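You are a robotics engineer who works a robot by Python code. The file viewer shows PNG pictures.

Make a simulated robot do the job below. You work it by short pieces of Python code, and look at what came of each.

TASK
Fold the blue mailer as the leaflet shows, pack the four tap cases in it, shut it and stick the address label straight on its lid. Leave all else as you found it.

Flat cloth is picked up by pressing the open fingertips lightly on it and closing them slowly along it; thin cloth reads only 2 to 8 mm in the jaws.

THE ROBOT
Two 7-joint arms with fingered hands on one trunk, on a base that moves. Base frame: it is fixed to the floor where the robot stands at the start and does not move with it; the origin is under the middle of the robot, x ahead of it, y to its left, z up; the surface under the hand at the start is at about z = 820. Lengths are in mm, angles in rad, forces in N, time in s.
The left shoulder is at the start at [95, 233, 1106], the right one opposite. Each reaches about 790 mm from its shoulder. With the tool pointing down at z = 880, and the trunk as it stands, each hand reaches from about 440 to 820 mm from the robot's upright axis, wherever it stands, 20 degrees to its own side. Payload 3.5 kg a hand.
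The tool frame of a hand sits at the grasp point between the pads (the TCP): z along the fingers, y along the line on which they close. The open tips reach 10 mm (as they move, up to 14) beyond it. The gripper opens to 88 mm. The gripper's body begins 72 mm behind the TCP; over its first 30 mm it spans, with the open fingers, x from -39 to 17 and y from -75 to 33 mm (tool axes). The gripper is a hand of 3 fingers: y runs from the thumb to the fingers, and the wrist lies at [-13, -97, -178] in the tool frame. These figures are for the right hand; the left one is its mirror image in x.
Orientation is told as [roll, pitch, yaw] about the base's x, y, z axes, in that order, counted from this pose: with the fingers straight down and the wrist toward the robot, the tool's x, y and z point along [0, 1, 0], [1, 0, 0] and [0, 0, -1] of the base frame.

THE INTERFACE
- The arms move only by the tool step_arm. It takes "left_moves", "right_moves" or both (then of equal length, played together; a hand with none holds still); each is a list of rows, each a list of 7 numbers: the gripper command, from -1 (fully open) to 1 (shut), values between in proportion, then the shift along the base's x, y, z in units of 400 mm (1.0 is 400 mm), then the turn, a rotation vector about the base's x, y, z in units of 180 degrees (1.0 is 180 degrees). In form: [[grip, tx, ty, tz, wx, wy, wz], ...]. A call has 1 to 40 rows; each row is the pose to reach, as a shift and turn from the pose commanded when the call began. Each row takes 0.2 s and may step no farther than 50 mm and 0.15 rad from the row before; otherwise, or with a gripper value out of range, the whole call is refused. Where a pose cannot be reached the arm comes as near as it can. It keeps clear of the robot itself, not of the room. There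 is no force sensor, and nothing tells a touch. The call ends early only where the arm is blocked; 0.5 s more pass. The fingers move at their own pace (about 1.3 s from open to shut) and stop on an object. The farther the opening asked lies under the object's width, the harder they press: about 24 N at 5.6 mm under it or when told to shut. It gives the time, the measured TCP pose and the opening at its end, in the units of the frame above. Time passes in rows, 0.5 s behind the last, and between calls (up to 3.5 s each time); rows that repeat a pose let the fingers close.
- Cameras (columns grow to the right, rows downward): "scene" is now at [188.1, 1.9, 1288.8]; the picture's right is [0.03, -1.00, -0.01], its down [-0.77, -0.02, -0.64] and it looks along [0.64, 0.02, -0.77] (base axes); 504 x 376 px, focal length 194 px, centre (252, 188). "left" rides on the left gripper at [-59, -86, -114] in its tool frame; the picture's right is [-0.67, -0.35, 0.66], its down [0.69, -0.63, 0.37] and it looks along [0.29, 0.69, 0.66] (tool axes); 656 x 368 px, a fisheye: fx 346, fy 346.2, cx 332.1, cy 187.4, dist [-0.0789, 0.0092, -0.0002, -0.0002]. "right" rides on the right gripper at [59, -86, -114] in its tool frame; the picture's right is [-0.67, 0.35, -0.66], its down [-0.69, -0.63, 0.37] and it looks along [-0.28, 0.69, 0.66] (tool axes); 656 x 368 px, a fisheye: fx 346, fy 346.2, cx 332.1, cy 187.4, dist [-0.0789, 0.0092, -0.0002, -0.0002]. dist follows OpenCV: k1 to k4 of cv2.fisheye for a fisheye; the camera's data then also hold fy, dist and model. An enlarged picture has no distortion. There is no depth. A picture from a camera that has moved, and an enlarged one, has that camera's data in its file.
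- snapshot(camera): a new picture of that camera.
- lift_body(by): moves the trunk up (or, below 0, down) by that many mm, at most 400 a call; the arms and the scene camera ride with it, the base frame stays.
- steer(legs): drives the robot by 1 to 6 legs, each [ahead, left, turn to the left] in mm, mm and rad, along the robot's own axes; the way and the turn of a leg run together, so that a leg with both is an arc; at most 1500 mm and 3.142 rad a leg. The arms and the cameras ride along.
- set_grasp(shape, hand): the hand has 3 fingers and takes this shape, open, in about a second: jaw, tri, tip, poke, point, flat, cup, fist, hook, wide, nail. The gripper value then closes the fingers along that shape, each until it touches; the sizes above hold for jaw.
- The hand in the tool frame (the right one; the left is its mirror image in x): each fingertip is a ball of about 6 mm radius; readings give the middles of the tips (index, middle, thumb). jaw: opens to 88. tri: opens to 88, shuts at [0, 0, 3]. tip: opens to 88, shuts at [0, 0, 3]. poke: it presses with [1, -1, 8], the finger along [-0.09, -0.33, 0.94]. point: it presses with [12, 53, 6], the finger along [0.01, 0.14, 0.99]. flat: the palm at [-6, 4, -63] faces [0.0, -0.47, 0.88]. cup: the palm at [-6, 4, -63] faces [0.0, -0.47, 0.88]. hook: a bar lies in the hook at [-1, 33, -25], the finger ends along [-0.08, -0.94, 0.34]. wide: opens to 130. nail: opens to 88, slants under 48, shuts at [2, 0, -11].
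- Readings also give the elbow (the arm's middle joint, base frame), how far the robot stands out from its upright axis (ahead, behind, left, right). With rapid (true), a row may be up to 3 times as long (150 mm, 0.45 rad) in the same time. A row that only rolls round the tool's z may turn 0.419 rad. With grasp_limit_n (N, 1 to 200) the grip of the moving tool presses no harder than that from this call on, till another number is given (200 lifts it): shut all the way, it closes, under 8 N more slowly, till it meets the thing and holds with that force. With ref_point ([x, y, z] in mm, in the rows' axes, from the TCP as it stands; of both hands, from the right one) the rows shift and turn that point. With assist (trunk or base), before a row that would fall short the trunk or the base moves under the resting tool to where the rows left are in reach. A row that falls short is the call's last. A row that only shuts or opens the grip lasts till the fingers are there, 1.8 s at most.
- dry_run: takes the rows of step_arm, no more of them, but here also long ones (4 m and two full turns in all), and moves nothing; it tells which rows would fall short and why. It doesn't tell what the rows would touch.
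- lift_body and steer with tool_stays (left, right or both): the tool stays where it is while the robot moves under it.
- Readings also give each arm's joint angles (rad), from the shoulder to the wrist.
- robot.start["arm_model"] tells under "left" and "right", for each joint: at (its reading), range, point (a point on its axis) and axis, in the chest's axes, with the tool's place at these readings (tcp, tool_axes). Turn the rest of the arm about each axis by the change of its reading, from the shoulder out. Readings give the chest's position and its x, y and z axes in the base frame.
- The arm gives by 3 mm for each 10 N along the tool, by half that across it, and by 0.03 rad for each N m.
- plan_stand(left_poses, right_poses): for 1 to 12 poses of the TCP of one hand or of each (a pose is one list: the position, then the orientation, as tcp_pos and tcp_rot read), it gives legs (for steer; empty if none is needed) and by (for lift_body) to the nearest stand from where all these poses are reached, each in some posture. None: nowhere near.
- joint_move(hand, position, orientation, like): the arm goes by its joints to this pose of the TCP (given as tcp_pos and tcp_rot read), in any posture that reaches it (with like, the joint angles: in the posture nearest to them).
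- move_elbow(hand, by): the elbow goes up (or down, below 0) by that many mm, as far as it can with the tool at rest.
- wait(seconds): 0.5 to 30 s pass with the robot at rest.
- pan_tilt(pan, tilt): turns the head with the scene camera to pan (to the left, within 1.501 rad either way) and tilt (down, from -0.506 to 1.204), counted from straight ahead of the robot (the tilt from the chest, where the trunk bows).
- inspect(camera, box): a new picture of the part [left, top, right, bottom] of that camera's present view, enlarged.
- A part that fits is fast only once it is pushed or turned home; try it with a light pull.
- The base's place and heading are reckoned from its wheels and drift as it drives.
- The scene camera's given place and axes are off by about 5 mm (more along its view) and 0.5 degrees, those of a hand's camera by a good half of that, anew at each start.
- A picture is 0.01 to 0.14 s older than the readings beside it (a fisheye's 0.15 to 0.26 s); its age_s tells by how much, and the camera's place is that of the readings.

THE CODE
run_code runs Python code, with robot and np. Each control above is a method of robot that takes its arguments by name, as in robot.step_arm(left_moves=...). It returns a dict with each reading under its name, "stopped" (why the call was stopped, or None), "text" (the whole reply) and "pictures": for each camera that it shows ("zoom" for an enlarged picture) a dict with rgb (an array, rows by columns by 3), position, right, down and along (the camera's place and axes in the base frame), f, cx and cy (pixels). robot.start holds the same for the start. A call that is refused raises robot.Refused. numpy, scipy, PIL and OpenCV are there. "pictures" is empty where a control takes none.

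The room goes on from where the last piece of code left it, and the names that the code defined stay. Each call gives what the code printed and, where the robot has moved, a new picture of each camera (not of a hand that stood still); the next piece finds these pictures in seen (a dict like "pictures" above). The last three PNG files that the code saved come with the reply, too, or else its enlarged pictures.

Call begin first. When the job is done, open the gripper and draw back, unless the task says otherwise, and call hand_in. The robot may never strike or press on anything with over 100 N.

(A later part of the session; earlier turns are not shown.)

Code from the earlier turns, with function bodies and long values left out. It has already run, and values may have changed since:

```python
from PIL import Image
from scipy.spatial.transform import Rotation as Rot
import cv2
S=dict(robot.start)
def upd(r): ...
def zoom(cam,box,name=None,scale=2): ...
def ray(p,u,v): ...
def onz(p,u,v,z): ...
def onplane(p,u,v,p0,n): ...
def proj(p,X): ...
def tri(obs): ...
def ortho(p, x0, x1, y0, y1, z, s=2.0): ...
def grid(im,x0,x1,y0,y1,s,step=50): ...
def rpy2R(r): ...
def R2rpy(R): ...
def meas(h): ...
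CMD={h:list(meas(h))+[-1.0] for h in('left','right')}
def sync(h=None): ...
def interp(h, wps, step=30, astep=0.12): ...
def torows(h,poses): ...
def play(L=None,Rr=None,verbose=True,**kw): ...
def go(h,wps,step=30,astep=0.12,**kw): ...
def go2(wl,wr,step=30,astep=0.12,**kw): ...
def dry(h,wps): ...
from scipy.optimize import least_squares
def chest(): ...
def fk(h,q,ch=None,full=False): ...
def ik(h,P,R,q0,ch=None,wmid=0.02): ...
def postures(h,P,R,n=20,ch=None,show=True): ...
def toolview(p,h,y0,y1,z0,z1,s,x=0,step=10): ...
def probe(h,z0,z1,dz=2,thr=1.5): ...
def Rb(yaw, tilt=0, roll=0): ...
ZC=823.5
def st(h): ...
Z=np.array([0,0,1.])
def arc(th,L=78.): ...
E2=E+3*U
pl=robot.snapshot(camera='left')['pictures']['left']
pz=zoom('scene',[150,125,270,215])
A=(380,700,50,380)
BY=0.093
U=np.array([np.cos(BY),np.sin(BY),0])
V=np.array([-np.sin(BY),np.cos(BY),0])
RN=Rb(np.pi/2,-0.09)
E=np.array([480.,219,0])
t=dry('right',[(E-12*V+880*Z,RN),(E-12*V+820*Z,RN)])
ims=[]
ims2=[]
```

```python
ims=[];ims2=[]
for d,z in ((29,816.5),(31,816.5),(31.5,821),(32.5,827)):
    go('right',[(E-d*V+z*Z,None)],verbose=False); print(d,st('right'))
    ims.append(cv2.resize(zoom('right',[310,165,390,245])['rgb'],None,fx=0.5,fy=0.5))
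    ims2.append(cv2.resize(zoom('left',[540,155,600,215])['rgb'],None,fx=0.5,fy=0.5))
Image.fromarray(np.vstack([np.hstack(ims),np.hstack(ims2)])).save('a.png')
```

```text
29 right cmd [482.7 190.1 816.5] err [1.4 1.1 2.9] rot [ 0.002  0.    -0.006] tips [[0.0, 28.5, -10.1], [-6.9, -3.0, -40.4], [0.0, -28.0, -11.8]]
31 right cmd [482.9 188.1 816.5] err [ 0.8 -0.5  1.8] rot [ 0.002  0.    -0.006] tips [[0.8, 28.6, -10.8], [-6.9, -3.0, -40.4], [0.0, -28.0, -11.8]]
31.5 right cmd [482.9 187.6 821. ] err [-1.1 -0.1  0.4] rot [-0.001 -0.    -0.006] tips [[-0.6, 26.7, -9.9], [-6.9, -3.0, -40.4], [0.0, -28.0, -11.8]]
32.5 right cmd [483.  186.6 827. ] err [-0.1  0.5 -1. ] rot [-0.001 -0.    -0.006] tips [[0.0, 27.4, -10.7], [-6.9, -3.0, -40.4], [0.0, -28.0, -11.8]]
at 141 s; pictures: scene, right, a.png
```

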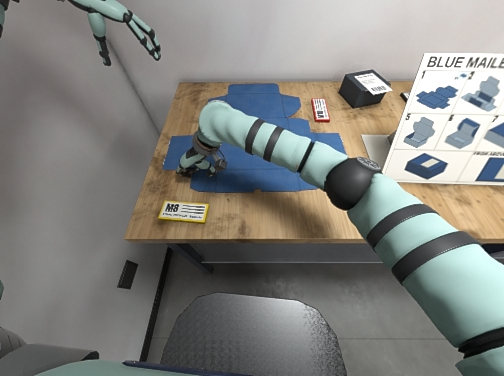

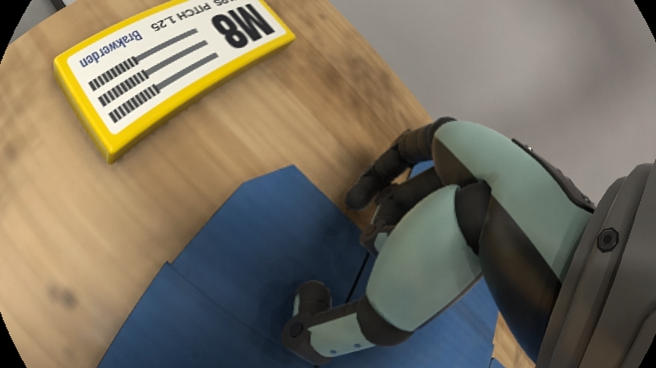

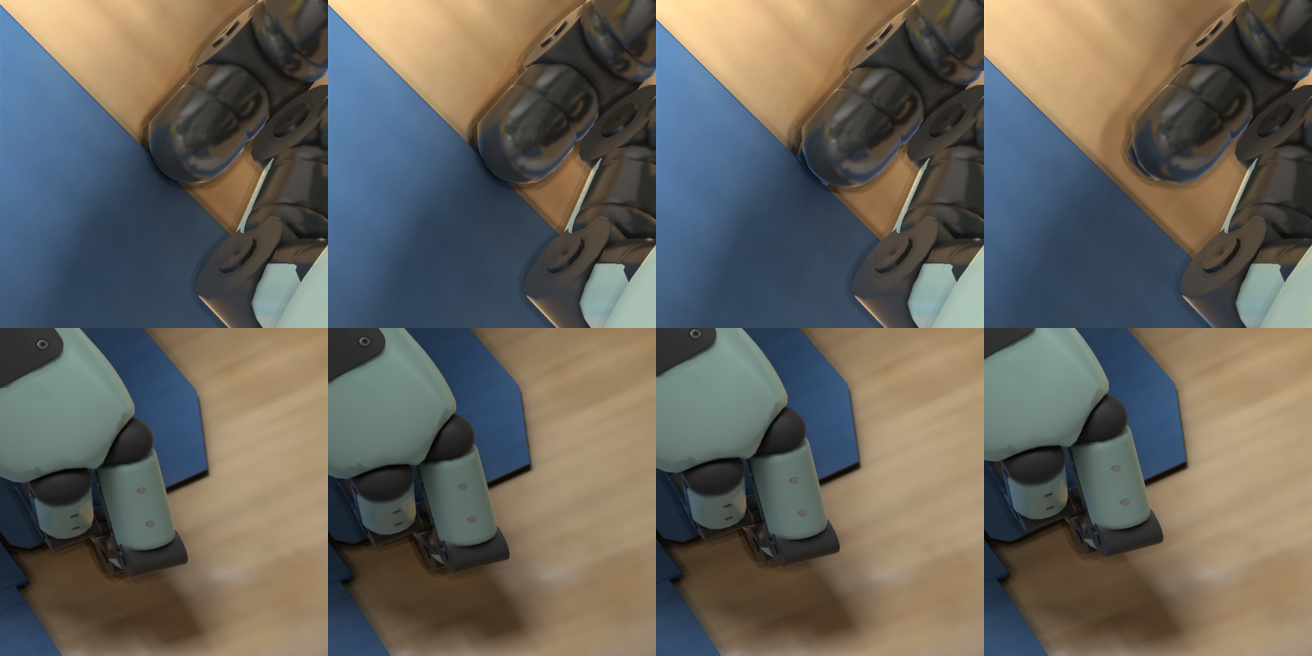

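```python
go('right',[(E-20*V+900*Z,None),([500,-60,1000],Rb(0.5))],step=35,astep=0.14)
upd(robot.set_grasp(shape='jaw',hand='right')); CMD['right'][2]=-1
r=upd(robot.steer(legs=[[-160,0,0]])); sync()
print(r['text'])
```

```text
right at [ 500.5  -61.2 1000.4] err [ 0.5 -1.2  0.4] rot err [ 0.005  0.002 -0.004] w 44.1
clock: 148.7
left_tcp_pos: [443.0, 295.4, 1082.3]
left_tcp_rot: [-0.004, -0.002, -1.212]
left_width: 81.3
left_shape: jaw
left_fingertips: [[-5.1, 48.2, 3.3], [8.5, 50.0, 3.1], [-0.1, -49.6, 1.0]]
left_joint angles: [1.485, 1.08, -0.513, 1.103, 2.492, -2.105, -0.056]
left_elbow: [171.8, 427.5, 1121.1]
right_tcp_pos: [340.1, -62.3, 1000.7]
right_tcp_rot: [0.004, 0.0, 0.586]
right_width: 82.5
right_shape: jaw
right_fingertips: [[5.4, 48.0, 2.4], [-10.5, 49.7, 3.4], [0.1, -50.0, 1.1]]
right_joint angles: [1.581, 1.005, -0.979, 2.053, 1.707, -1.56, 1.293]
right_elbow: [188.9, -402.2, 1120.5]
trunk travel left (down, up): [-175.0, 280.0]
robot x, y, heading: [-159.7, -0.9, 0.001]
stands out: [639.0, 248.0, 501.0, 463.0]
chest position: [-123.4, -0.1, 1095.0]
chest axes: [[0.978, -0.003, -0.2088], [0.0029, 1.0, -0.0006], [0.2088, 0.0, 0.978]]
head pan, tilt: [0.08, 0.799]
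at 149 s; pictures: scene, right, left
```

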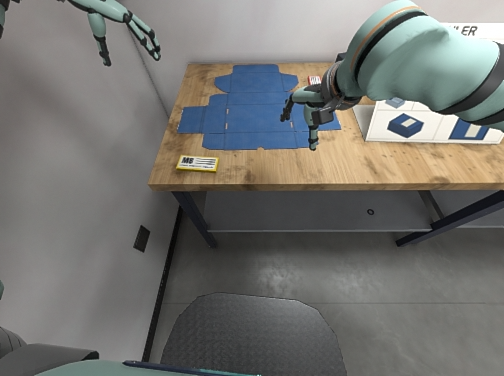

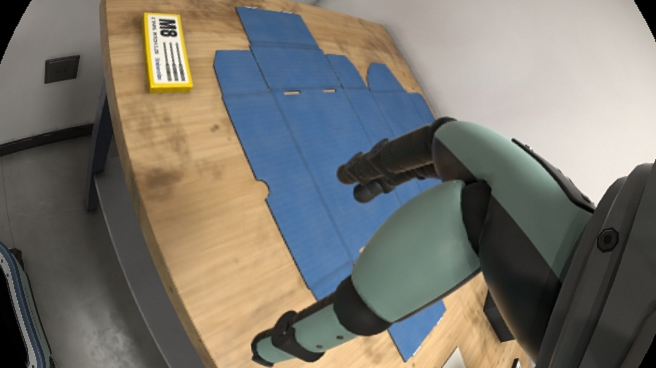

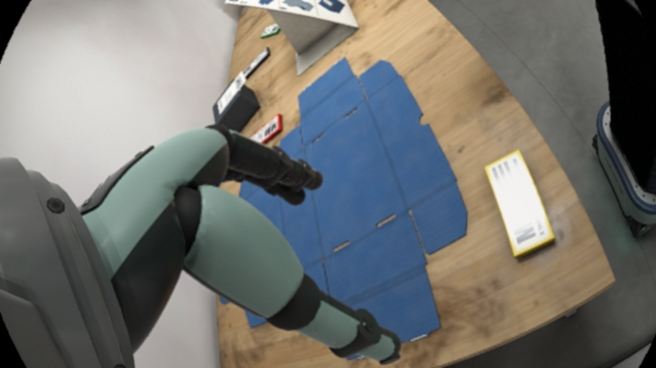

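```python
views=[]
def snap(c): return robot.snapshot(camera=c)['pictures'][c]
BY=0.0
go('right',[([330,-260,1060],Rb(0.5))],step=45,verbose=False)
for P,yaw,tilt in (([480,200,980],-1.2,0),([440,120,930],-0.5,0),([430,60,950],0.1,0.1),([520,250,960],-1.6,0),([470,150,1050],-0.8,-0.25),([500,130,900],-1.0,0)):
    R=Rb(yaw,tilt)
    if 'every' in robot.dry_run(left_moves=torows('left',interp('left',[(P,R)],400,1.)))['text']:
        go('left',[(P,R)],step=45,astep=0.14,verbose=False); views.append(('left',snap('left')))
    else: print('skip',P)
go('left',[([330,300,1060],Rb(-0.5))],step=45,astep=0.14,verbose=False)
for P,yaw,tilt in (([480,-120,980],1.2,0),([440,-40,930],0.5,0),([430,20,950],-0.1,0.1),([520,-150,960],1.6,0),([470,-80,1050],0.8,-0.25),([500,-50,900],1.0,0)):
    R=Rb(yaw,tilt)
    if 'every' in robot.dry_run(right_moves=torows('right',interp('right',[(P,R)],400,1.)))['text']:
        go('right',[(P,R)],step=45,astep=0.14,verbose=False); views.append(('right',snap('right')))
    else: print('skip',P)
go('right',[([330,-260,1060],Rb(0.5))],step=45,astep=0.14,verbose=False)
for pan,tilt in ((0.3,0.6),(-0.2,0.9),(0.08,0.7)):
    upd(robot.pan_tilt(pan=pan,tilt=tilt)); ps=snap('scene')
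    uv=proj(ps,[[430,340,820],[430,-260,820],[800,340,820],[800,-260,820]])
    views.append(('scene',zoom('scene',[uv[:,0].min(),uv[:,1].min(),uv[:,0].max(),uv[:,1].max()])))
A=(410,800,-270,350)
ims=[cv2.resize(ortho(p,*A,ZC,1.0),None,fx=0.6,fy=0.6) for c,p in views]
while len(ims)%4: ims.append(ims[0]*0)
Image.fromarray(np.vstack([np.hstack(ims[i:i+4]) for i in range(0,len(ims),4)])).save('a.png')
```

```text
skip [520, 250, 960]
STOPPED: stopped in row 7 (left hand): the arm was blocked; the commanded pose is now the measured one
clock: 164.6
left_tcp_pos: [367.3, 256.1, 1022.5]
left_tcp_rot: [0.005, -0.01, -0.616]
left_width: 81.3
left_shape: jaw
left_fingertips: [[-5.1, 48.2, 3.3], [8.5, 50.0, 3.1], [-0.1, -49.6, 1.0]]
left_joint angles: [1.038, 1.276, -0.314, 1.915, 1.993, -1.686, 0.688]
left_elbow: [95.8, 492.5, 1071.2]
right_tcp_pos: [331.7, -259.6, 1059.8]
right_tcp_rot: [0.004, -0.001, 0.5]
right_width: 82.5
right_shape: jaw
right_fingertips: [[5.4, 48.0, 2.4], [-8.6, 49.2, 2.9], [0.1, -50.0, 1.1]]
right_joint angles: [1.381, 1.606, -0.73, 2.049, 2.091, -1.422, 0.785]
right_elbow: [49.4, -510.4, 1163.6]
left joi
skip [520, -150, 960]
at 181 s; pictures: scene, right, left, a.png
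```

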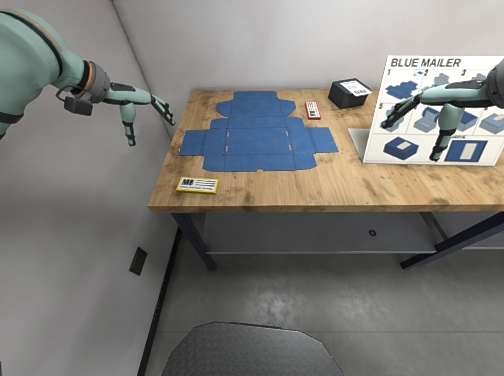

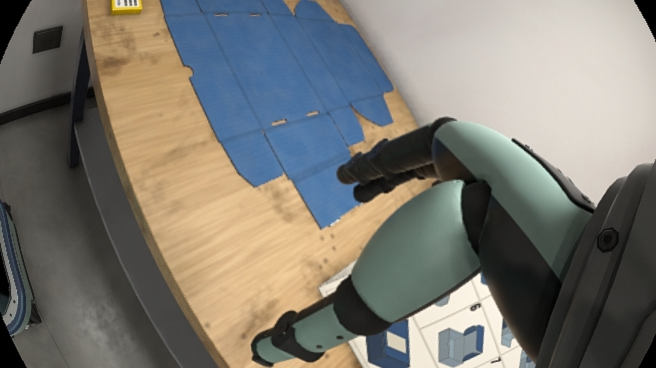

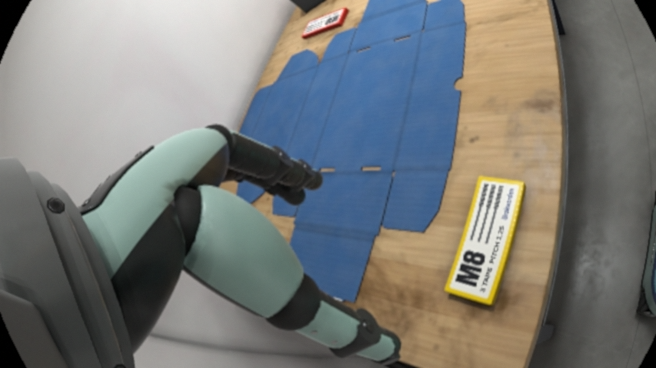

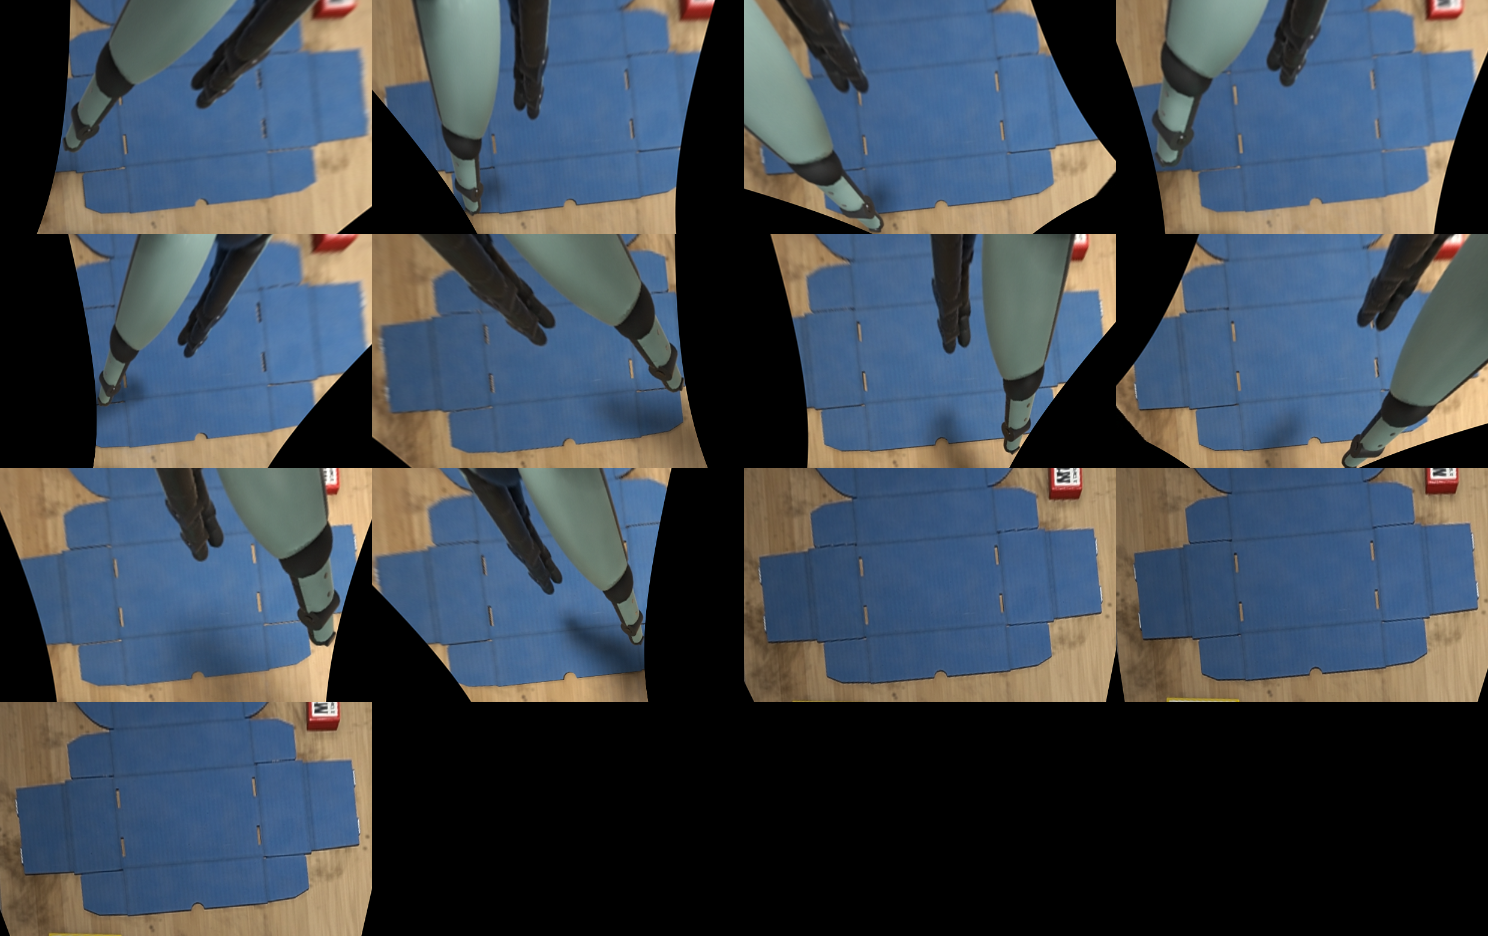

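```python
A=(410,800,-270,350); s_=2.0
def blue(im):
    im=im.astype(np.float32); return np.clip(((im[...,2]-im[...,0])/(im.sum(2)+30)-0.02)/0.2,0,1).astype(np.float32)
ref=ortho(views[-1][1],*A,ZC,s_); refb=blue(ref)
cs=cv2.goodFeaturesToTrack(cv2.GaussianBlur(refb,(0,0),2),60,0.01,25,blockSize=9)[:,0]
def o2w(u,v): return np.array([A[1]-v/s_,A[3]-u/s_,ZC])
obs=[]
for vi,(c,p) in enumerate(views):
    b=blue(ortho(p,*A,ZC,s_))
    for fi,(u,v) in enumerate(cs.astype(int)):
        w=22;m=26
        if min(u,v)<w+m or u>ref.shape[1]-w-m-1 or v>ref.shape[0]-w-m-1: continue
        T=cv2.GaussianBlur(refb,(0,0),1.5)[v-w:v+w+1,u-w:u+w+1]
        res=cv2.matchTemplate(cv2.GaussianBlur(b[v-w-m:v+w+m+1,u-w-m:u+w+m+1],(0,0),1.5),T,cv2.TM_CCOEFF_NORMED)
        _,mx,_,(a,bb)=cv2.minMaxLoc(res)
        if mx>0.9 and 0<a<2*m and 0<bb<2*m:
            obs.append((vi,fi,proj(p,o2w(u+a-m,v+bb-m))[0]))
print(len(obs),[sum(o[0]==i for o in obs) for i in range(len(views))])
fids=sorted(set(o[1] for o in obs if sum(q[1]==o[1] for q in obs)>=5)); obs=[o for o in obs if o[1] in fids]
CAL={c:np.zeros(6) for c in('left','right','scene')}
def corr(p,c,x=None):
    x=CAL[c] if x is None else x
    M=np.stack([p['right'],p['down'],p['along']],1).astype(float)
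    q=dict(p); q['position']=np.array(p['position'])+M@x[:3]; M2=M@Rot.from_rotvec(x[3:]).as_matrix()
    q['right'],q['down'],q['along']=M2.T; return q
def resid(x):
    cal={'left':x[0:6],'right':x[6:12],'scene':x[12:18]}
    pv=x[18:18+6*len(views)].reshape(-1,6); F=x[18+6*len(views):].reshape(-1,2)
    qs=[corr(p,c,cal[c]+pv[i]) for i,(c,p) in enumerate(views)]
    out=[]
    for vi,fi,uv in obs:
        out+=list((onz(qs[vi],uv[0],uv[1],ZC)[:2]-F[fids.index(fi)])/0.7)
    out+=list(x[0:12]/np.array(([3]*3+[0.005]*3)*2))+list(x[12:18]/np.array([5,5,8]+[0.009]*3))+list((pv/np.array([0.6]*3+[0.002]*3)).ravel())
    return np.array(out)
x0=np.r_[np.zeros(18+6*len(views)),np.array([o2w(*cs[f])[:2] for f in fids]).ravel()]
r0=resid(x0)
sol=least_squares(resid,x0,loss='soft_l1',x_scale='jac',max_nfev=25)
print(np.median(np.abs(r0[:2*len(obs)]))*.7,np.median(np.abs(sol.fun[:2*len(obs)]))*.7)
for i,c in enumerate(('left','right','scene')): CAL[c]=sol.x[6*i:6*i+6]; print(c,np.round(CAL[c],4))
print(np.round(sol.x[18:18+6*len(views)].reshape(-1,6)*[1,1,1,1000,1000,1000],1))
```

```text
453 [35, 25, 35, 33, 20, 37, 31, 32, 31, 20, 49, 49, 56]
3.454437035677983 0.31891906271265036
left [4.2669e+00 2.6400e-01 3.0663e+00 1.8000e-03 8.3000e-03 3.0000e-03]
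right [-9.8240e-01  4.6640e-01  9.1815e+00 -5.7000e-03 -2.2000e-03  1.7000e-03]
scene [ 1.6295e+00 -1.3884e+00  5.0246e+00 -4.8000e-03  1.4000e-03 -7.9000e-03]
[[ 0.1 -0.5  2.1  1.9 -0.  -0.8]
 [-0.  -0.7 -0.   0.3 -0.2  1. ]
 [-0.5  0.6 -0.8 -1.8 -1.1  0.9]
 [ 0.4  0.5  0.4 -0.3  2.8 -0.3]
 [ 0.   0.1 -0.4  0.3  0.2 -0.2]
 [-0.6  0.3  0.7 -0.8  2.4  0.7]
 [ 0.3 -0.1  0.1  0.7  0.4 -4.1]
 [ 0.1 -0.3 -0.9  2.1 -1.8 -7.7]
 [-0.8 -0.3  0.1 -0.2  1.1  2. ]
 [ 1.   0.6 -0.1 -4.  -5.4  5.6]
 [ 1.8  0.2  0.5 -0.1  1.1  0.4]
 [-1.9 -0.6 -0.6 -0.2 -1.3 -0.7]
 [ 0.   0.2  0.1  0.1  0.2 -0. ]]
at 181 s; pictures: none, as the robot has not moved
```

```python
_zoom=zoom
def snap(c):
    p=corr(robot.snapshot(camera=c)['pictures'][c],c); p['cam']=c; return p
def cur(c):
    p=corr(seen[c],c); p['cam']=c; return p
def zoom(cam,box,name=None,scale=1):
    # corrected enlarged picture; the zoom camera may be turned against the plain one
    p0=robot.snapshot(camera=cam)['pictures'][cam]
    p=_zoom(cam,box,name,scale)
    x=CAL[cam]; M=np.stack([p0['right'],p0['down'],p0['along']],1).astype(float)
    W=M@Rot.from_rotvec(x[3:]).as_matrix()@np.linalg.inv(M)
    q=dict(p); q['position']=np.array(p['position'])+M@x[:3]
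    for k in('right','down','along'): q[k]=W@np.array(p[k])
    q['cam']=cam
    return q
def tips(h):
    P,R=meas(h); return np.array(S[h+'_fingertips'])@R.T+P
ims=[]
for c in('left','right'):
    p=snap(c); raw=robot.snapshot(camera=c)['pictures'][c]; im=cv2.resize(p['rgb'],None,fx=2,fy=2)
    for q,col in((p,(0,255,0)),(raw,(255,0,0))):
        for t in tips(c):
            uv=proj(q,t)[0]; rr=6*346/np.linalg.norm(t-q['position'])
            cv2.circle(im,(int(uv[0]*2+.5),int(uv[1]*2+.5)),int(rr*2),col,1)
    ims.append(im[280:,440:880])
Image.fromarray(np.hstack(ims)).save('a.png')
ps=snap('scene'); uv=proj(ps,[[430,340,820],[430,-260,820],[1000,340,820],[1000,-260,820]])
pz=zoom('scene',[uv[:,0].min(),uv[:,1].min(),uv[:,0].max(),uv[:,1].max()])
def orthoF(p,C,yaw,u0,u1,v0,v1,z,s):
    us=np.arange(u1,u0,-1/s); vs=np.arange(v1,v0,-1/s); UU,VV=np.meshgrid(us,vs,indexing='ij')
    X=np.stack([C[0]+UU*np.cos(yaw)-VV*np.sin(yaw),C[1]+UU*np.sin(yaw)+VV*np.cos(yaw),np.full(UU.shape,z)],-1)
    uv=proj(p,X.reshape(-1,3)).reshape(UU.shape+(2,)).astype(np.float32)
    return cv2.remap(p['rgb'],uv[...,0],uv[...,1],cv2.INTER_CUBIC)
F=sol.x[18+6*len(views):].reshape(-1,2); print(np.round(F[np.argsort(F[:,1])],1).tolist())
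Image.fromarray(grid(orthoF(pz,(608,40),0.085,-170,400,-300,300,ZC,2.2),-170,400,-300,300,2.2,20)).save('b.png')
```

```text
[[554.8, -244.0], [658.1, -238.0], [682.2, -235.6], [696.8, -230.8], [551.8, -171.2], [489.4, -162.4], [543.2, -157.2], [695.0, -154.1], [698.7, -141.6], [474.0, -141.4], [753.8, -135.0], [763.1, -110.8], [467.8, -99.0], [537.8, -92.3], [560.9, -82.2], [588.6, -80.5], [640.2, -74.2], [666.9, -72.2], [765.2, -66.2], [455.9, 6.2], [462.8, 21.9], [452.7, 31.8], [443.5, 136.4], [538.3, 140.7], [566.0, 143.7], [617.8, 148.9], [645.0, 152.2], [741.0, 165.9], [751.0, 177.6], [442.6, 181.3], [761.3, 194.2], [452.6, 204.0], [505.2, 209.7], [731.2, 210.3], [511.6, 224.8], [661.1, 226.4], [716.5, 231.0], [580.1, 231.1], [655.1, 238.9], [646.2, 251.0], [508.5, 282.4], [509.4, 300.4], [523.4, 305.1], [548.2, 306.7], [603.4, 313.4], [642.6, 313.7], [627.6, 315.0]]
at 183 s; pictures: a.png, b.png
```

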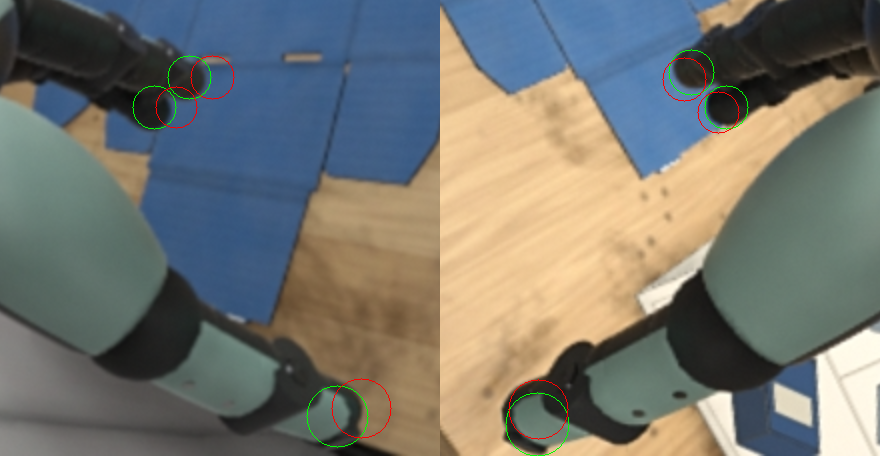

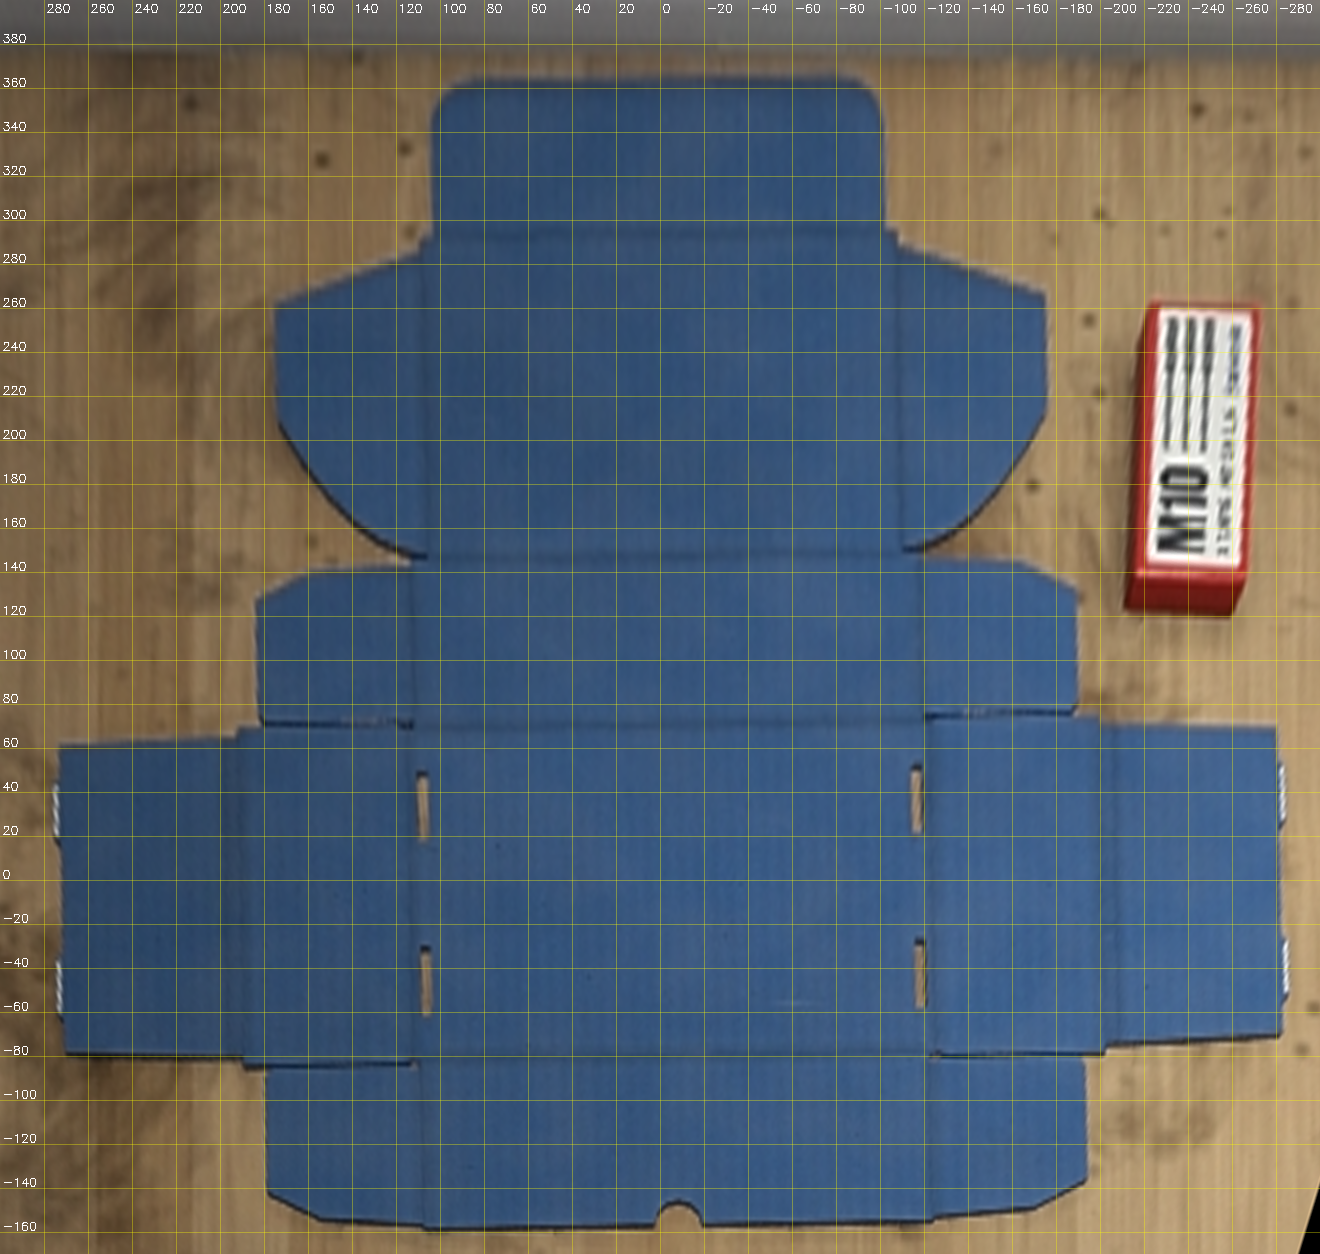

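```python
r=upd(robot.steer(legs=[[0,-75,0]])); sync(); print(S['robot x, y, heading'],S['left_elbow'])
ps=snap('scene'); pl=snap('left')
uv=proj(ps,[385,205,830])[0]
pz=zoom('scene',[uv[0]-40,uv[1]-30,uv[0]+40,uv[1]+30])
A=(320,460,110,300)
Image.fromarray(np.vstack([np.hstack([grid(ortho(p,*A,z,3.0),*A,3.0,20) for p in (pz,pl)]) for z in (836,)])).save('a.png')
```

```text
[-159.0, -75.7, -0.003] [100.5, 415.7, 1069.6]
at 187 s; pictures: scene, right, left, a.png
```

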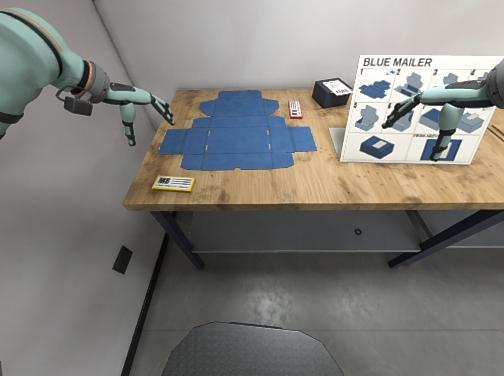

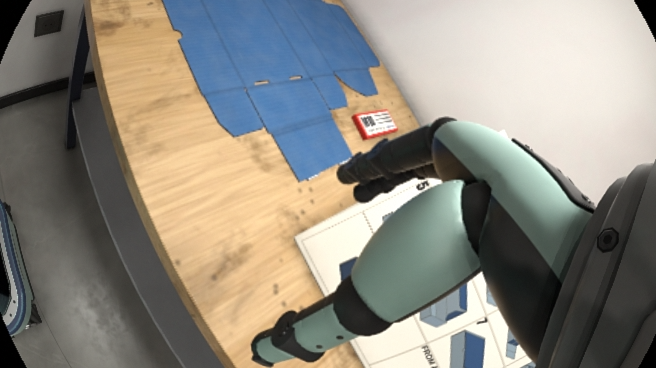

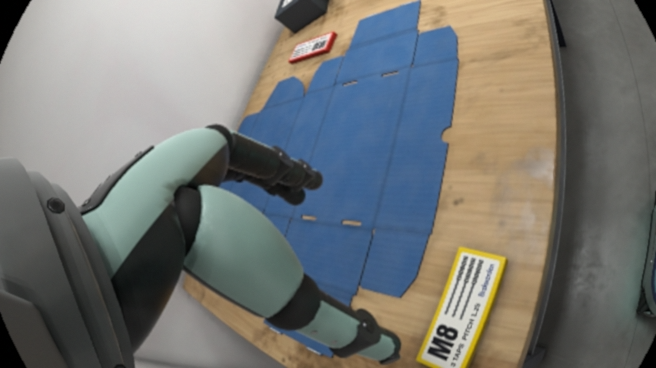

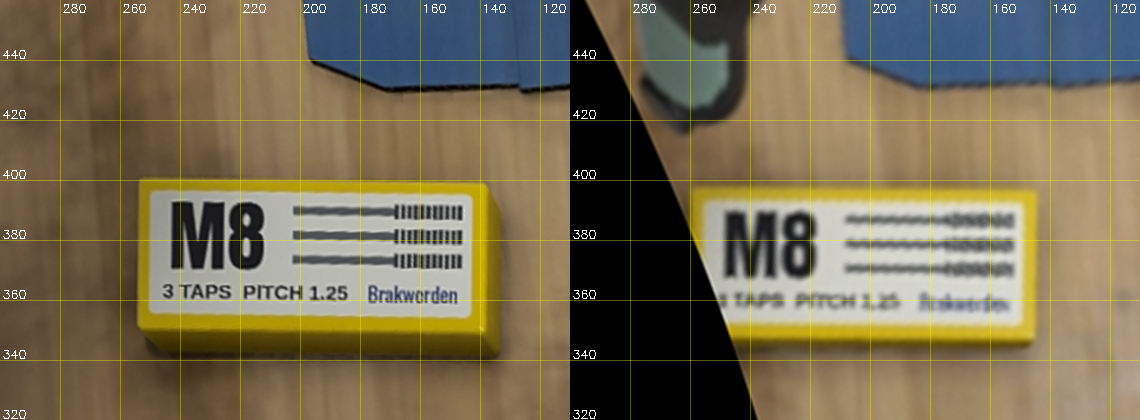

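```python
RG=Rb(-0.015)
dry('left',[([372,202,900],RG),([372,202,833],RG)])
dry('left',[([372,202,900],RG),([375,-90,900],RG),([375,-90,833],RG)])
go('left',[([372,202,900],RG,-1)],step=40); sync('left')
go('left',[([372,202,860],RG)])
print(S['left_elbow'])
pl=snap('left'); A=(320,460,110,300)
Image.fromarray(grid(ortho(pl,*A,836,3.0),*A,3.0,20)).save('a.png')
```

```text
every row is in reach
left fingertips at the last pose, as now bent (base frame): [[421.0, 197.0, 830.0], [423.0, 211.0, 830.0], [323.0, 203.0, 832.0]]
every row is in reach
left fingertips at the last pose, as now bent (base frame): [[424.0, -95.0, 830.0], [426.0, -81.0, 830.0], [326.0, -89.0, 832.0]]
left at [373.4 201.5 901.2] err [ 1.4 -0.5  1.2] rot err [-0.003 -0.002 -0.003] w 81.3
left at [371.9 203.2 858.9] err [-0.1  1.2 -1.1] rot err [ 0.005 -0.     0.004] w 81.3
[65.8, 414.7, 1002.2]
at 193 s; pictures: scene, left, a.png
```

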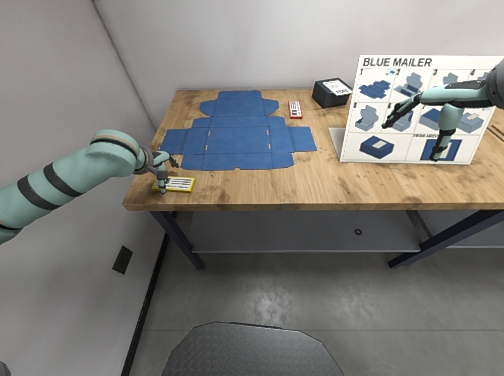

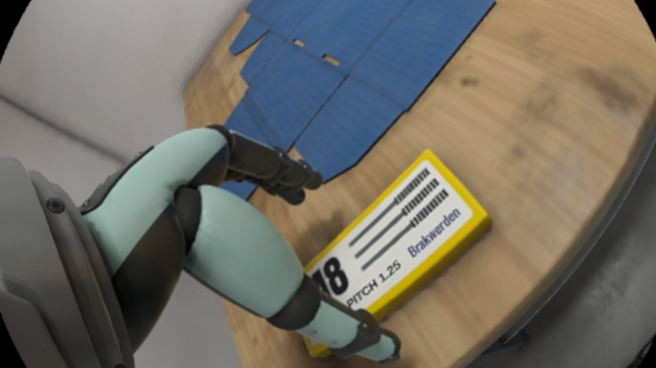

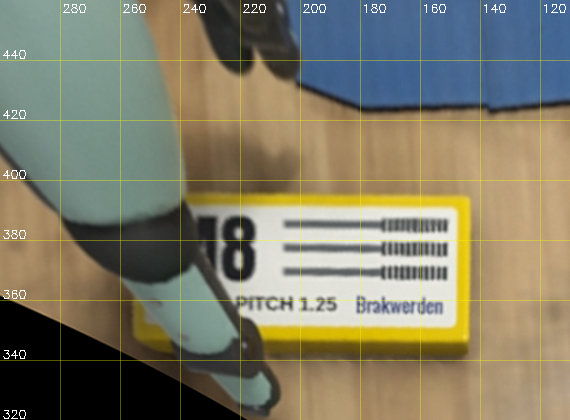

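```python
go('left',[([371,201,845],RG,-0.6),([371,201,833],RG)],step=10)
go('left',[(None,None,1.0)],grasp_limit_n=15)
print(S['left_fingertips'])
go('left',[([371,201,845],RG),([371,201,880],RG)],step=12)
```

```text
left at [371.6 200.8 831.5] err [ 0.6 -0.2 -1.5] rot err [ 0.005 -0.     0.004] w 68.1
left at [371.5 200.9 831.6] err [ 0.5 -0.1 -1.4] rot err [ 0.005 -0.     0.006] w 46.7
[[-4.7, 30.1, 2.8], [9.2, 31.2, 3.2], [-0.2, -28.3, 2.5]]
left at [371.  201.9 878.2] err [ 0.   0.9 -1.8] rot err [ 0.005 -0.     0.004] w 44.9
at 198 s; pictures: scene, left
```

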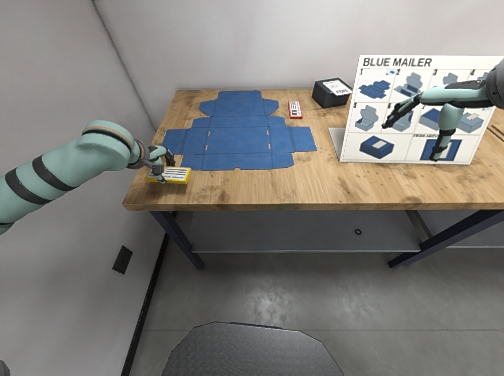

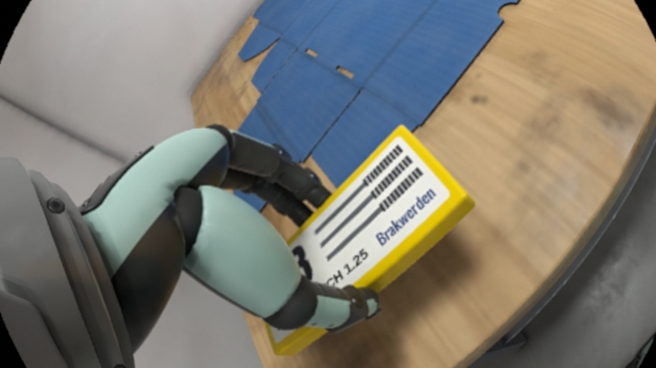

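```python
go('left',[([385,-85,880],RG)],step=35); sync('left')
go('left',[([385,-85,845],RG),([385,-85,832.5],RG)],step=10)
pM=meas('left')[0]
go('left',[(None,None,-0.7)])
go('left',[([385,-85,900],RG),([400,180,980],Rb(-0.7))],step=40)
go('right',[([385,-86,900],RG,-0.8)],step=40,astep=0.14); sync('right')
go('right',[([385,-86,860],RG)])
pr=snap('right'); A=(320,460,-180,10)
Image.fromarray(grid(ortho(pr,*A,836,3.0),*A,3.0,20)).save('a.png'); print(pM)
```

```text
left at [386.  -85.3 879.5] err [ 1.  -0.3 -0.5] rot err [ 0.006 -0.     0.006] w 44.8
left at [383.6 -83.7 833.4] err [-1.4  1.3  0.9] rot err [-0.002  0.002 -0.004] w 44.8
left at [384.4 -84.  832.8] err [-0.6  1.   0.3] rot err [-0.002  0.002 -0.004] w 76.0
left at [401.1 183.8 979.4] err [ 1.1  3.8 -0.6] rot err [-0.011 -0.    -0.001] w 76.0
right at [382.6 -86.6 898.9] err [-2.4 -0.6 -1.1] rot err [-0.008  0.001  0.003] w 80.3
right at [387.  -85.  860.2] err [2.  1.  0.2] rot err [ 0.007 -0.004 -0.004] w 80.4
[383.6 -83.7 833.4]
at 209 s; pictures: scene, right, left, a.png
```

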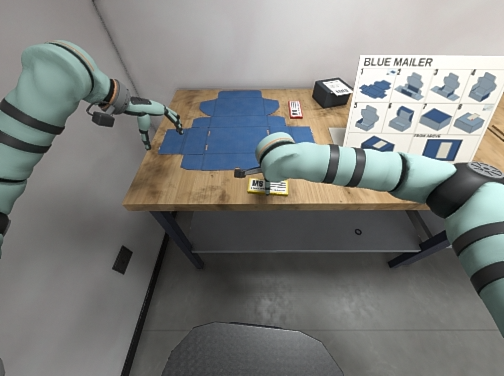

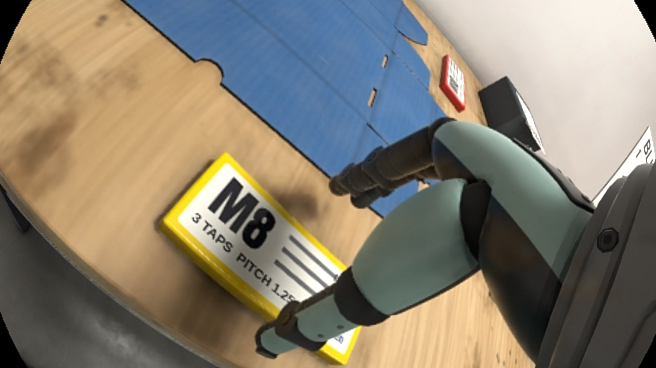

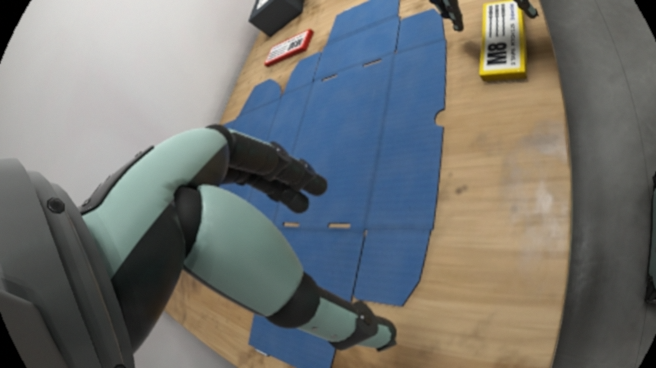

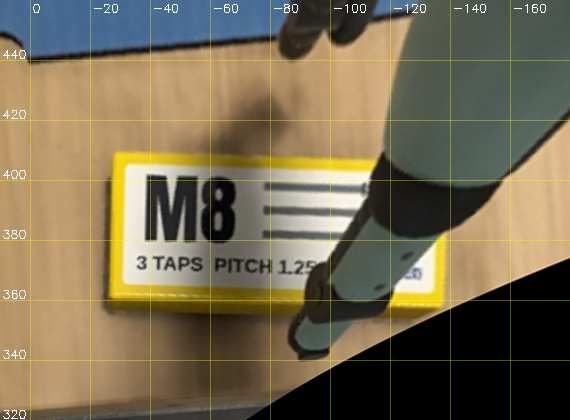

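```python
go('right',[([383.5,-83,845],RG,-0.6),([383.5,-83,833],RG)],step=10)
go('right',[(None,None,1.0)],grasp_limit_n=15)
go('right',[([383.5,-83,845],RG),([383.5,-83,875],RG)],step=12)
dry('right',[([425,-500,875],RG),([425,-500,833],RG)])
go('right',[([425,-500,875],RG)],step=35); sync('right')
go('right',[([425,-500,845],RG),([425,-500,833],RG)],step=10)
go('right',[(None,None,-0.6)])
go('right',[([425,-500,900],RG),([430,-200,950],Rb(0.6))],step=40)
```

```text
right at [386.  -82.5 834. ] err [2.5 0.5 1. ] rot err [ 0.004 -0.001 -0.001] w 69.8
right at [386.2 -82.7 834.2] err [2.7 0.3 1.2] rot err [ 0.004 -0.001 -0.001] w 46.9
right at [386.4 -83.4 875.4] err [ 2.9 -0.4  0.4] rot err [ 0.004 -0.001 -0.001] w 44.8
every row is in reach
right fingertips at the last pose, as now bent (base frame): [[458.0, -496.0, 831.0], [458.0, -509.0, 831.0], [399.0, -499.0, 831.0]]
right at [ 427.6 -498.8  878.2] err [2.6 1.2 3.2] rot err [ 0.004 -0.001 -0.001] w 44.9
right at [ 425.2 -498.9  833.7] err [0.2 1.1 0.7] rot err [ 0.005 -0.003 -0.001] w 44.9
right at [ 425.5 -499.8  831.8] err [ 0.5  0.2 -1.2] rot err [ 0.006 -0.001 -0.001] w 71.9
right at [ 429.9 -199.5  946.8] err [-0.1  0.5 -3.2] rot err [ 0.     0.    -0.002] w 71.8
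at 223 s; pictures: scene, right
```

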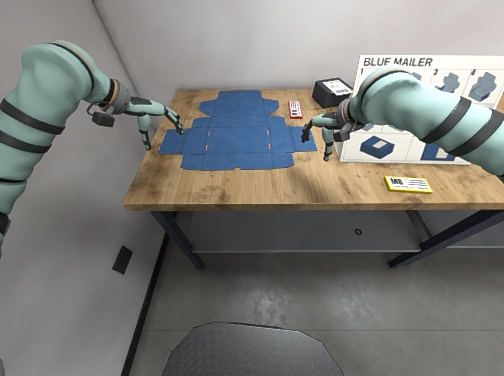

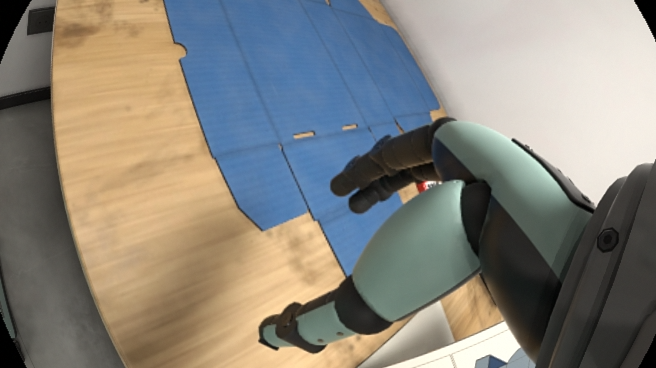

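```python
pr=cur('right'); pl=snap('left')
print([np.round(onz(pr,u,v,821.5),1) for u,v in((52,50),(54,150),(75,260),(110,340))])
RLh=Rb(-0.8); RRh=Rb(0.8)
PL=np.array([560.,150,0]);PR=np.array([575.,-110,0])
dry('left',[(PL+860*Z,RLh),(PL+830*Z,RLh)]);dry('right',[(PR+860*Z,RRh),(PR+830*Z,RRh)])
go2([(PL+880*Z,RLh,0.0),(PL+845*Z,RLh)],[(PR+880*Z,RRh,0.0),(PR+845*Z,RRh)],step=30); sync()
go2([(PL+831*Z,RLh)],[(PR+831*Z,RRh)],step=5)
```

```text
[array([324.3,  20.1, 821.5]), array([330.6, -77.4, 821.5]), array([ 334.7, -157.1,  821.5]), array([ 341.5, -212.3,  821.5])]
every row is in reach
left fingertips at the last pose, as now bent (base frame): [[585.0, 117.0, 825.0], [596.0, 126.0, 826.0], [528.0, 183.0, 826.0]]
right hand would fall short: row 1, 2 (row 1: the arm is stretched; short by 7.0 mm and 0.0 rad; the last pose is in reach with the trunk moved by -100.0 mm; with assist the robot looks for a place from which the rows are in reach)
right fingertips at the last pose, as now bent (base frame): [[600.0, -78.0, 825.0], [612.0, -87.0, 824.0], [546.0, -141.0, 825.0]]
left at [558.1 152.6 881. ] err [-1.9  2.6 36. ] rot err [ 0.001  0.004 -0.005] w 44.0
right at [ 575.6 -112.4  879.4] err [ 0.6 -2.4 34.4] rot err [ 0.003  0.005 -0.005] w 43.3
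left at [558.4 150.2 857.4] err [-1.6  0.2 26.4] rot err [ 0.001  0.004 -0.005] w 44.0
right at [ 574.4 -111.3  859.6] err [-0.6 -1.3 28.6] rot err [ 0.002 -0.004 -0.007] w 43.3
at 228 s; pictures: scene, right, left
```

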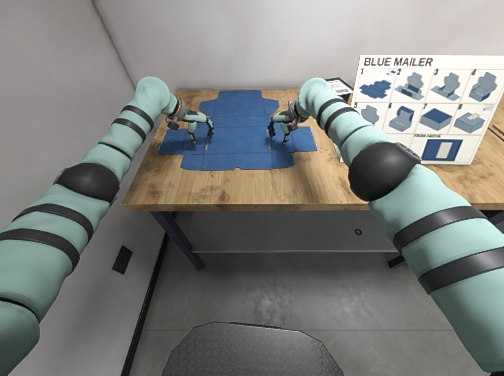

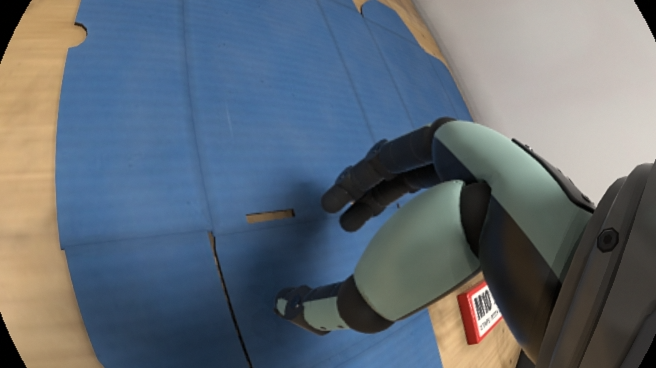

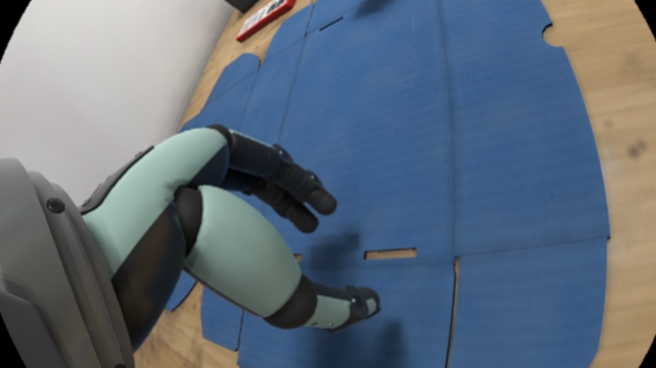

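```python
LAST={}
def play(L=None,Rr=None,verbose=True,**kw):
    n=max(len(L or []),len(Rr or []))
    if L: L=L+[L[-1]]*(n-len(L))
    if Rr: Rr=Rr+[Rr[-1]]*(n-len(Rr))
    r=None
    for i in range(0,n,40):
        a={}
        if L: a['left_moves']=torows('left',L[i:i+40])
        if Rr: a['right_moves']=torows('right',Rr[i:i+40])
        r=upd(robot.step_arm(**a,**kw)); LAST['r']=r
        if L: CMD['left']=list(L[i:i+40][-1])
        if Rr: CMD['right']=list(Rr[i:i+40][-1])
        lines=[l for l in r['text'].split('\n') if l and not any(l.startswith(k+':') for k in S.keys())]
        bad=r['stopped'] or any('short' in l for l in lines)
        if lines: print('NOTE',lines)
        if bad:
            if L: sync('left')
            if Rr: sync('right')
            raise RuntimeError('move cut short')
    if verbose:
        for h,on in(('left',L),('right',Rr)):
            if on:
                p,R=meas(h); print(h,'at',np.round(p,1),'err',np.round(p-CMD[h][0],1),'rot err',np.round(Rot.from_matrix(R@CMD[h][1].T).as_rotvec(),3),'w',S[h+'_width'])
    return r
def ok(h,wps):
    t=robot.dry_run(**{h+'_moves':torows(h,interp(h,wps,400,1.0))})['text']
    if 'every row' not in t: print(t)
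    return 'every row' in t
sync()
RLh=Rb(-0.6); RRh=Rb(0.6)
PL=np.array([545.,130,0]);PR=np.array([550.,-100,0])
if ok('left',[(PL+850*Z,RLh),(PL+830*Z,RLh)]) and ok('right',[(PR+850*Z,RRh),(PR+830*Z,RRh)]):
    go2([(PL+850*Z,RLh)],[(PR+850*Z,RRh)],step=20); sync()
    go2([(PL+831*Z,RLh)],[(PR+831*Z,RRh)],step=5)
```

```text
left at [545.3 131.1 848.2] err [ 0.3  1.1 -1.8] rot err [-0.004 -0.002  0.005] w 44.0
right at [544.9 -99.5 850.7] err [-5.1  0.5  0.7] rot err [-0.005  0.     0.004] w 43.3
left at [546.5 129.  833.1] err [ 1.5 -1.   2.1] rot err [0.    0.002 0.   ] w 44.1
right at [ 551.6 -100.   833.7] err [1.6 0.  2.7] rot err [0.003 0.002 0.004] w 43.4
at 231 s; pictures: scene, right, left
```

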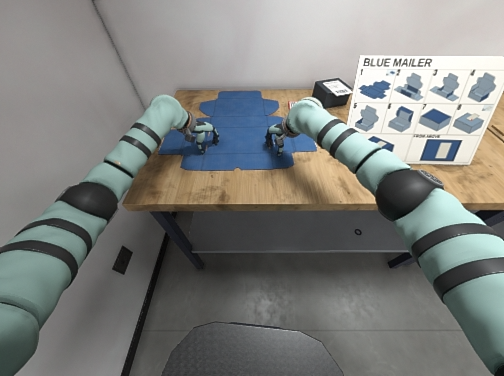

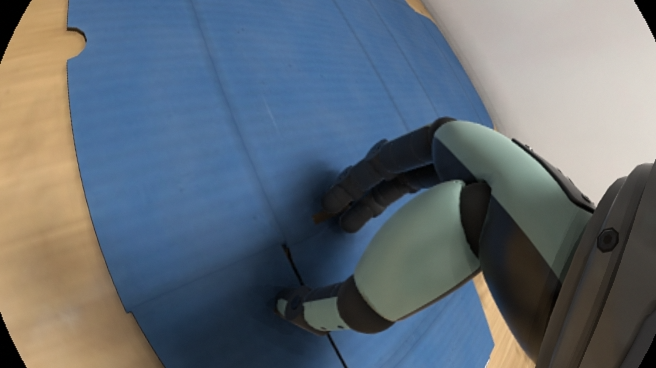

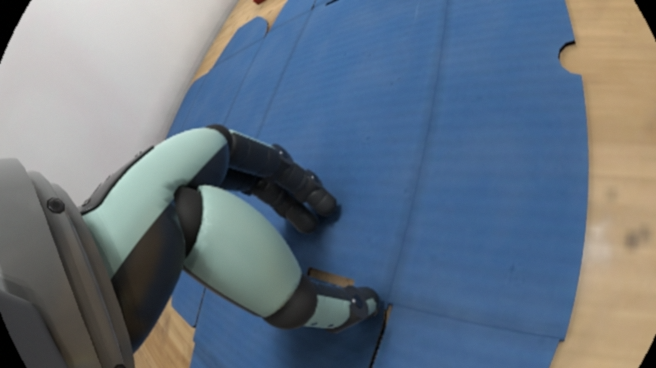

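```python
def rigid(h,c,dyaw,d,n=8):
    p,R,g=CMD[h]; out=[]
    for i in range(1,n+1):
        t=i/n; Q=Rot.from_euler('z',dyaw*t).as_matrix()
        out.append((Q@(p-c)+c+np.array(d)*t,Q@R))
    return out
c=np.array([603.,35,0])
go2(rigid('left',c,-0.03,[-140,-10,0]),rigid('right',c,-0.03,[-140,-10,0]),step=20)
```

```text
left at [407.9 119.8 832.7] err [ 0.  -1.9  1.7] rot err [ 0.004  0.001 -0.002] w 44.2
right at [ 406.9 -110.1  830.6] err [ 0.9 -1.8 -0.4] rot err [0.003 0.002 0.   ] w 44.3
at 233 s; pictures: scene, right, left
```

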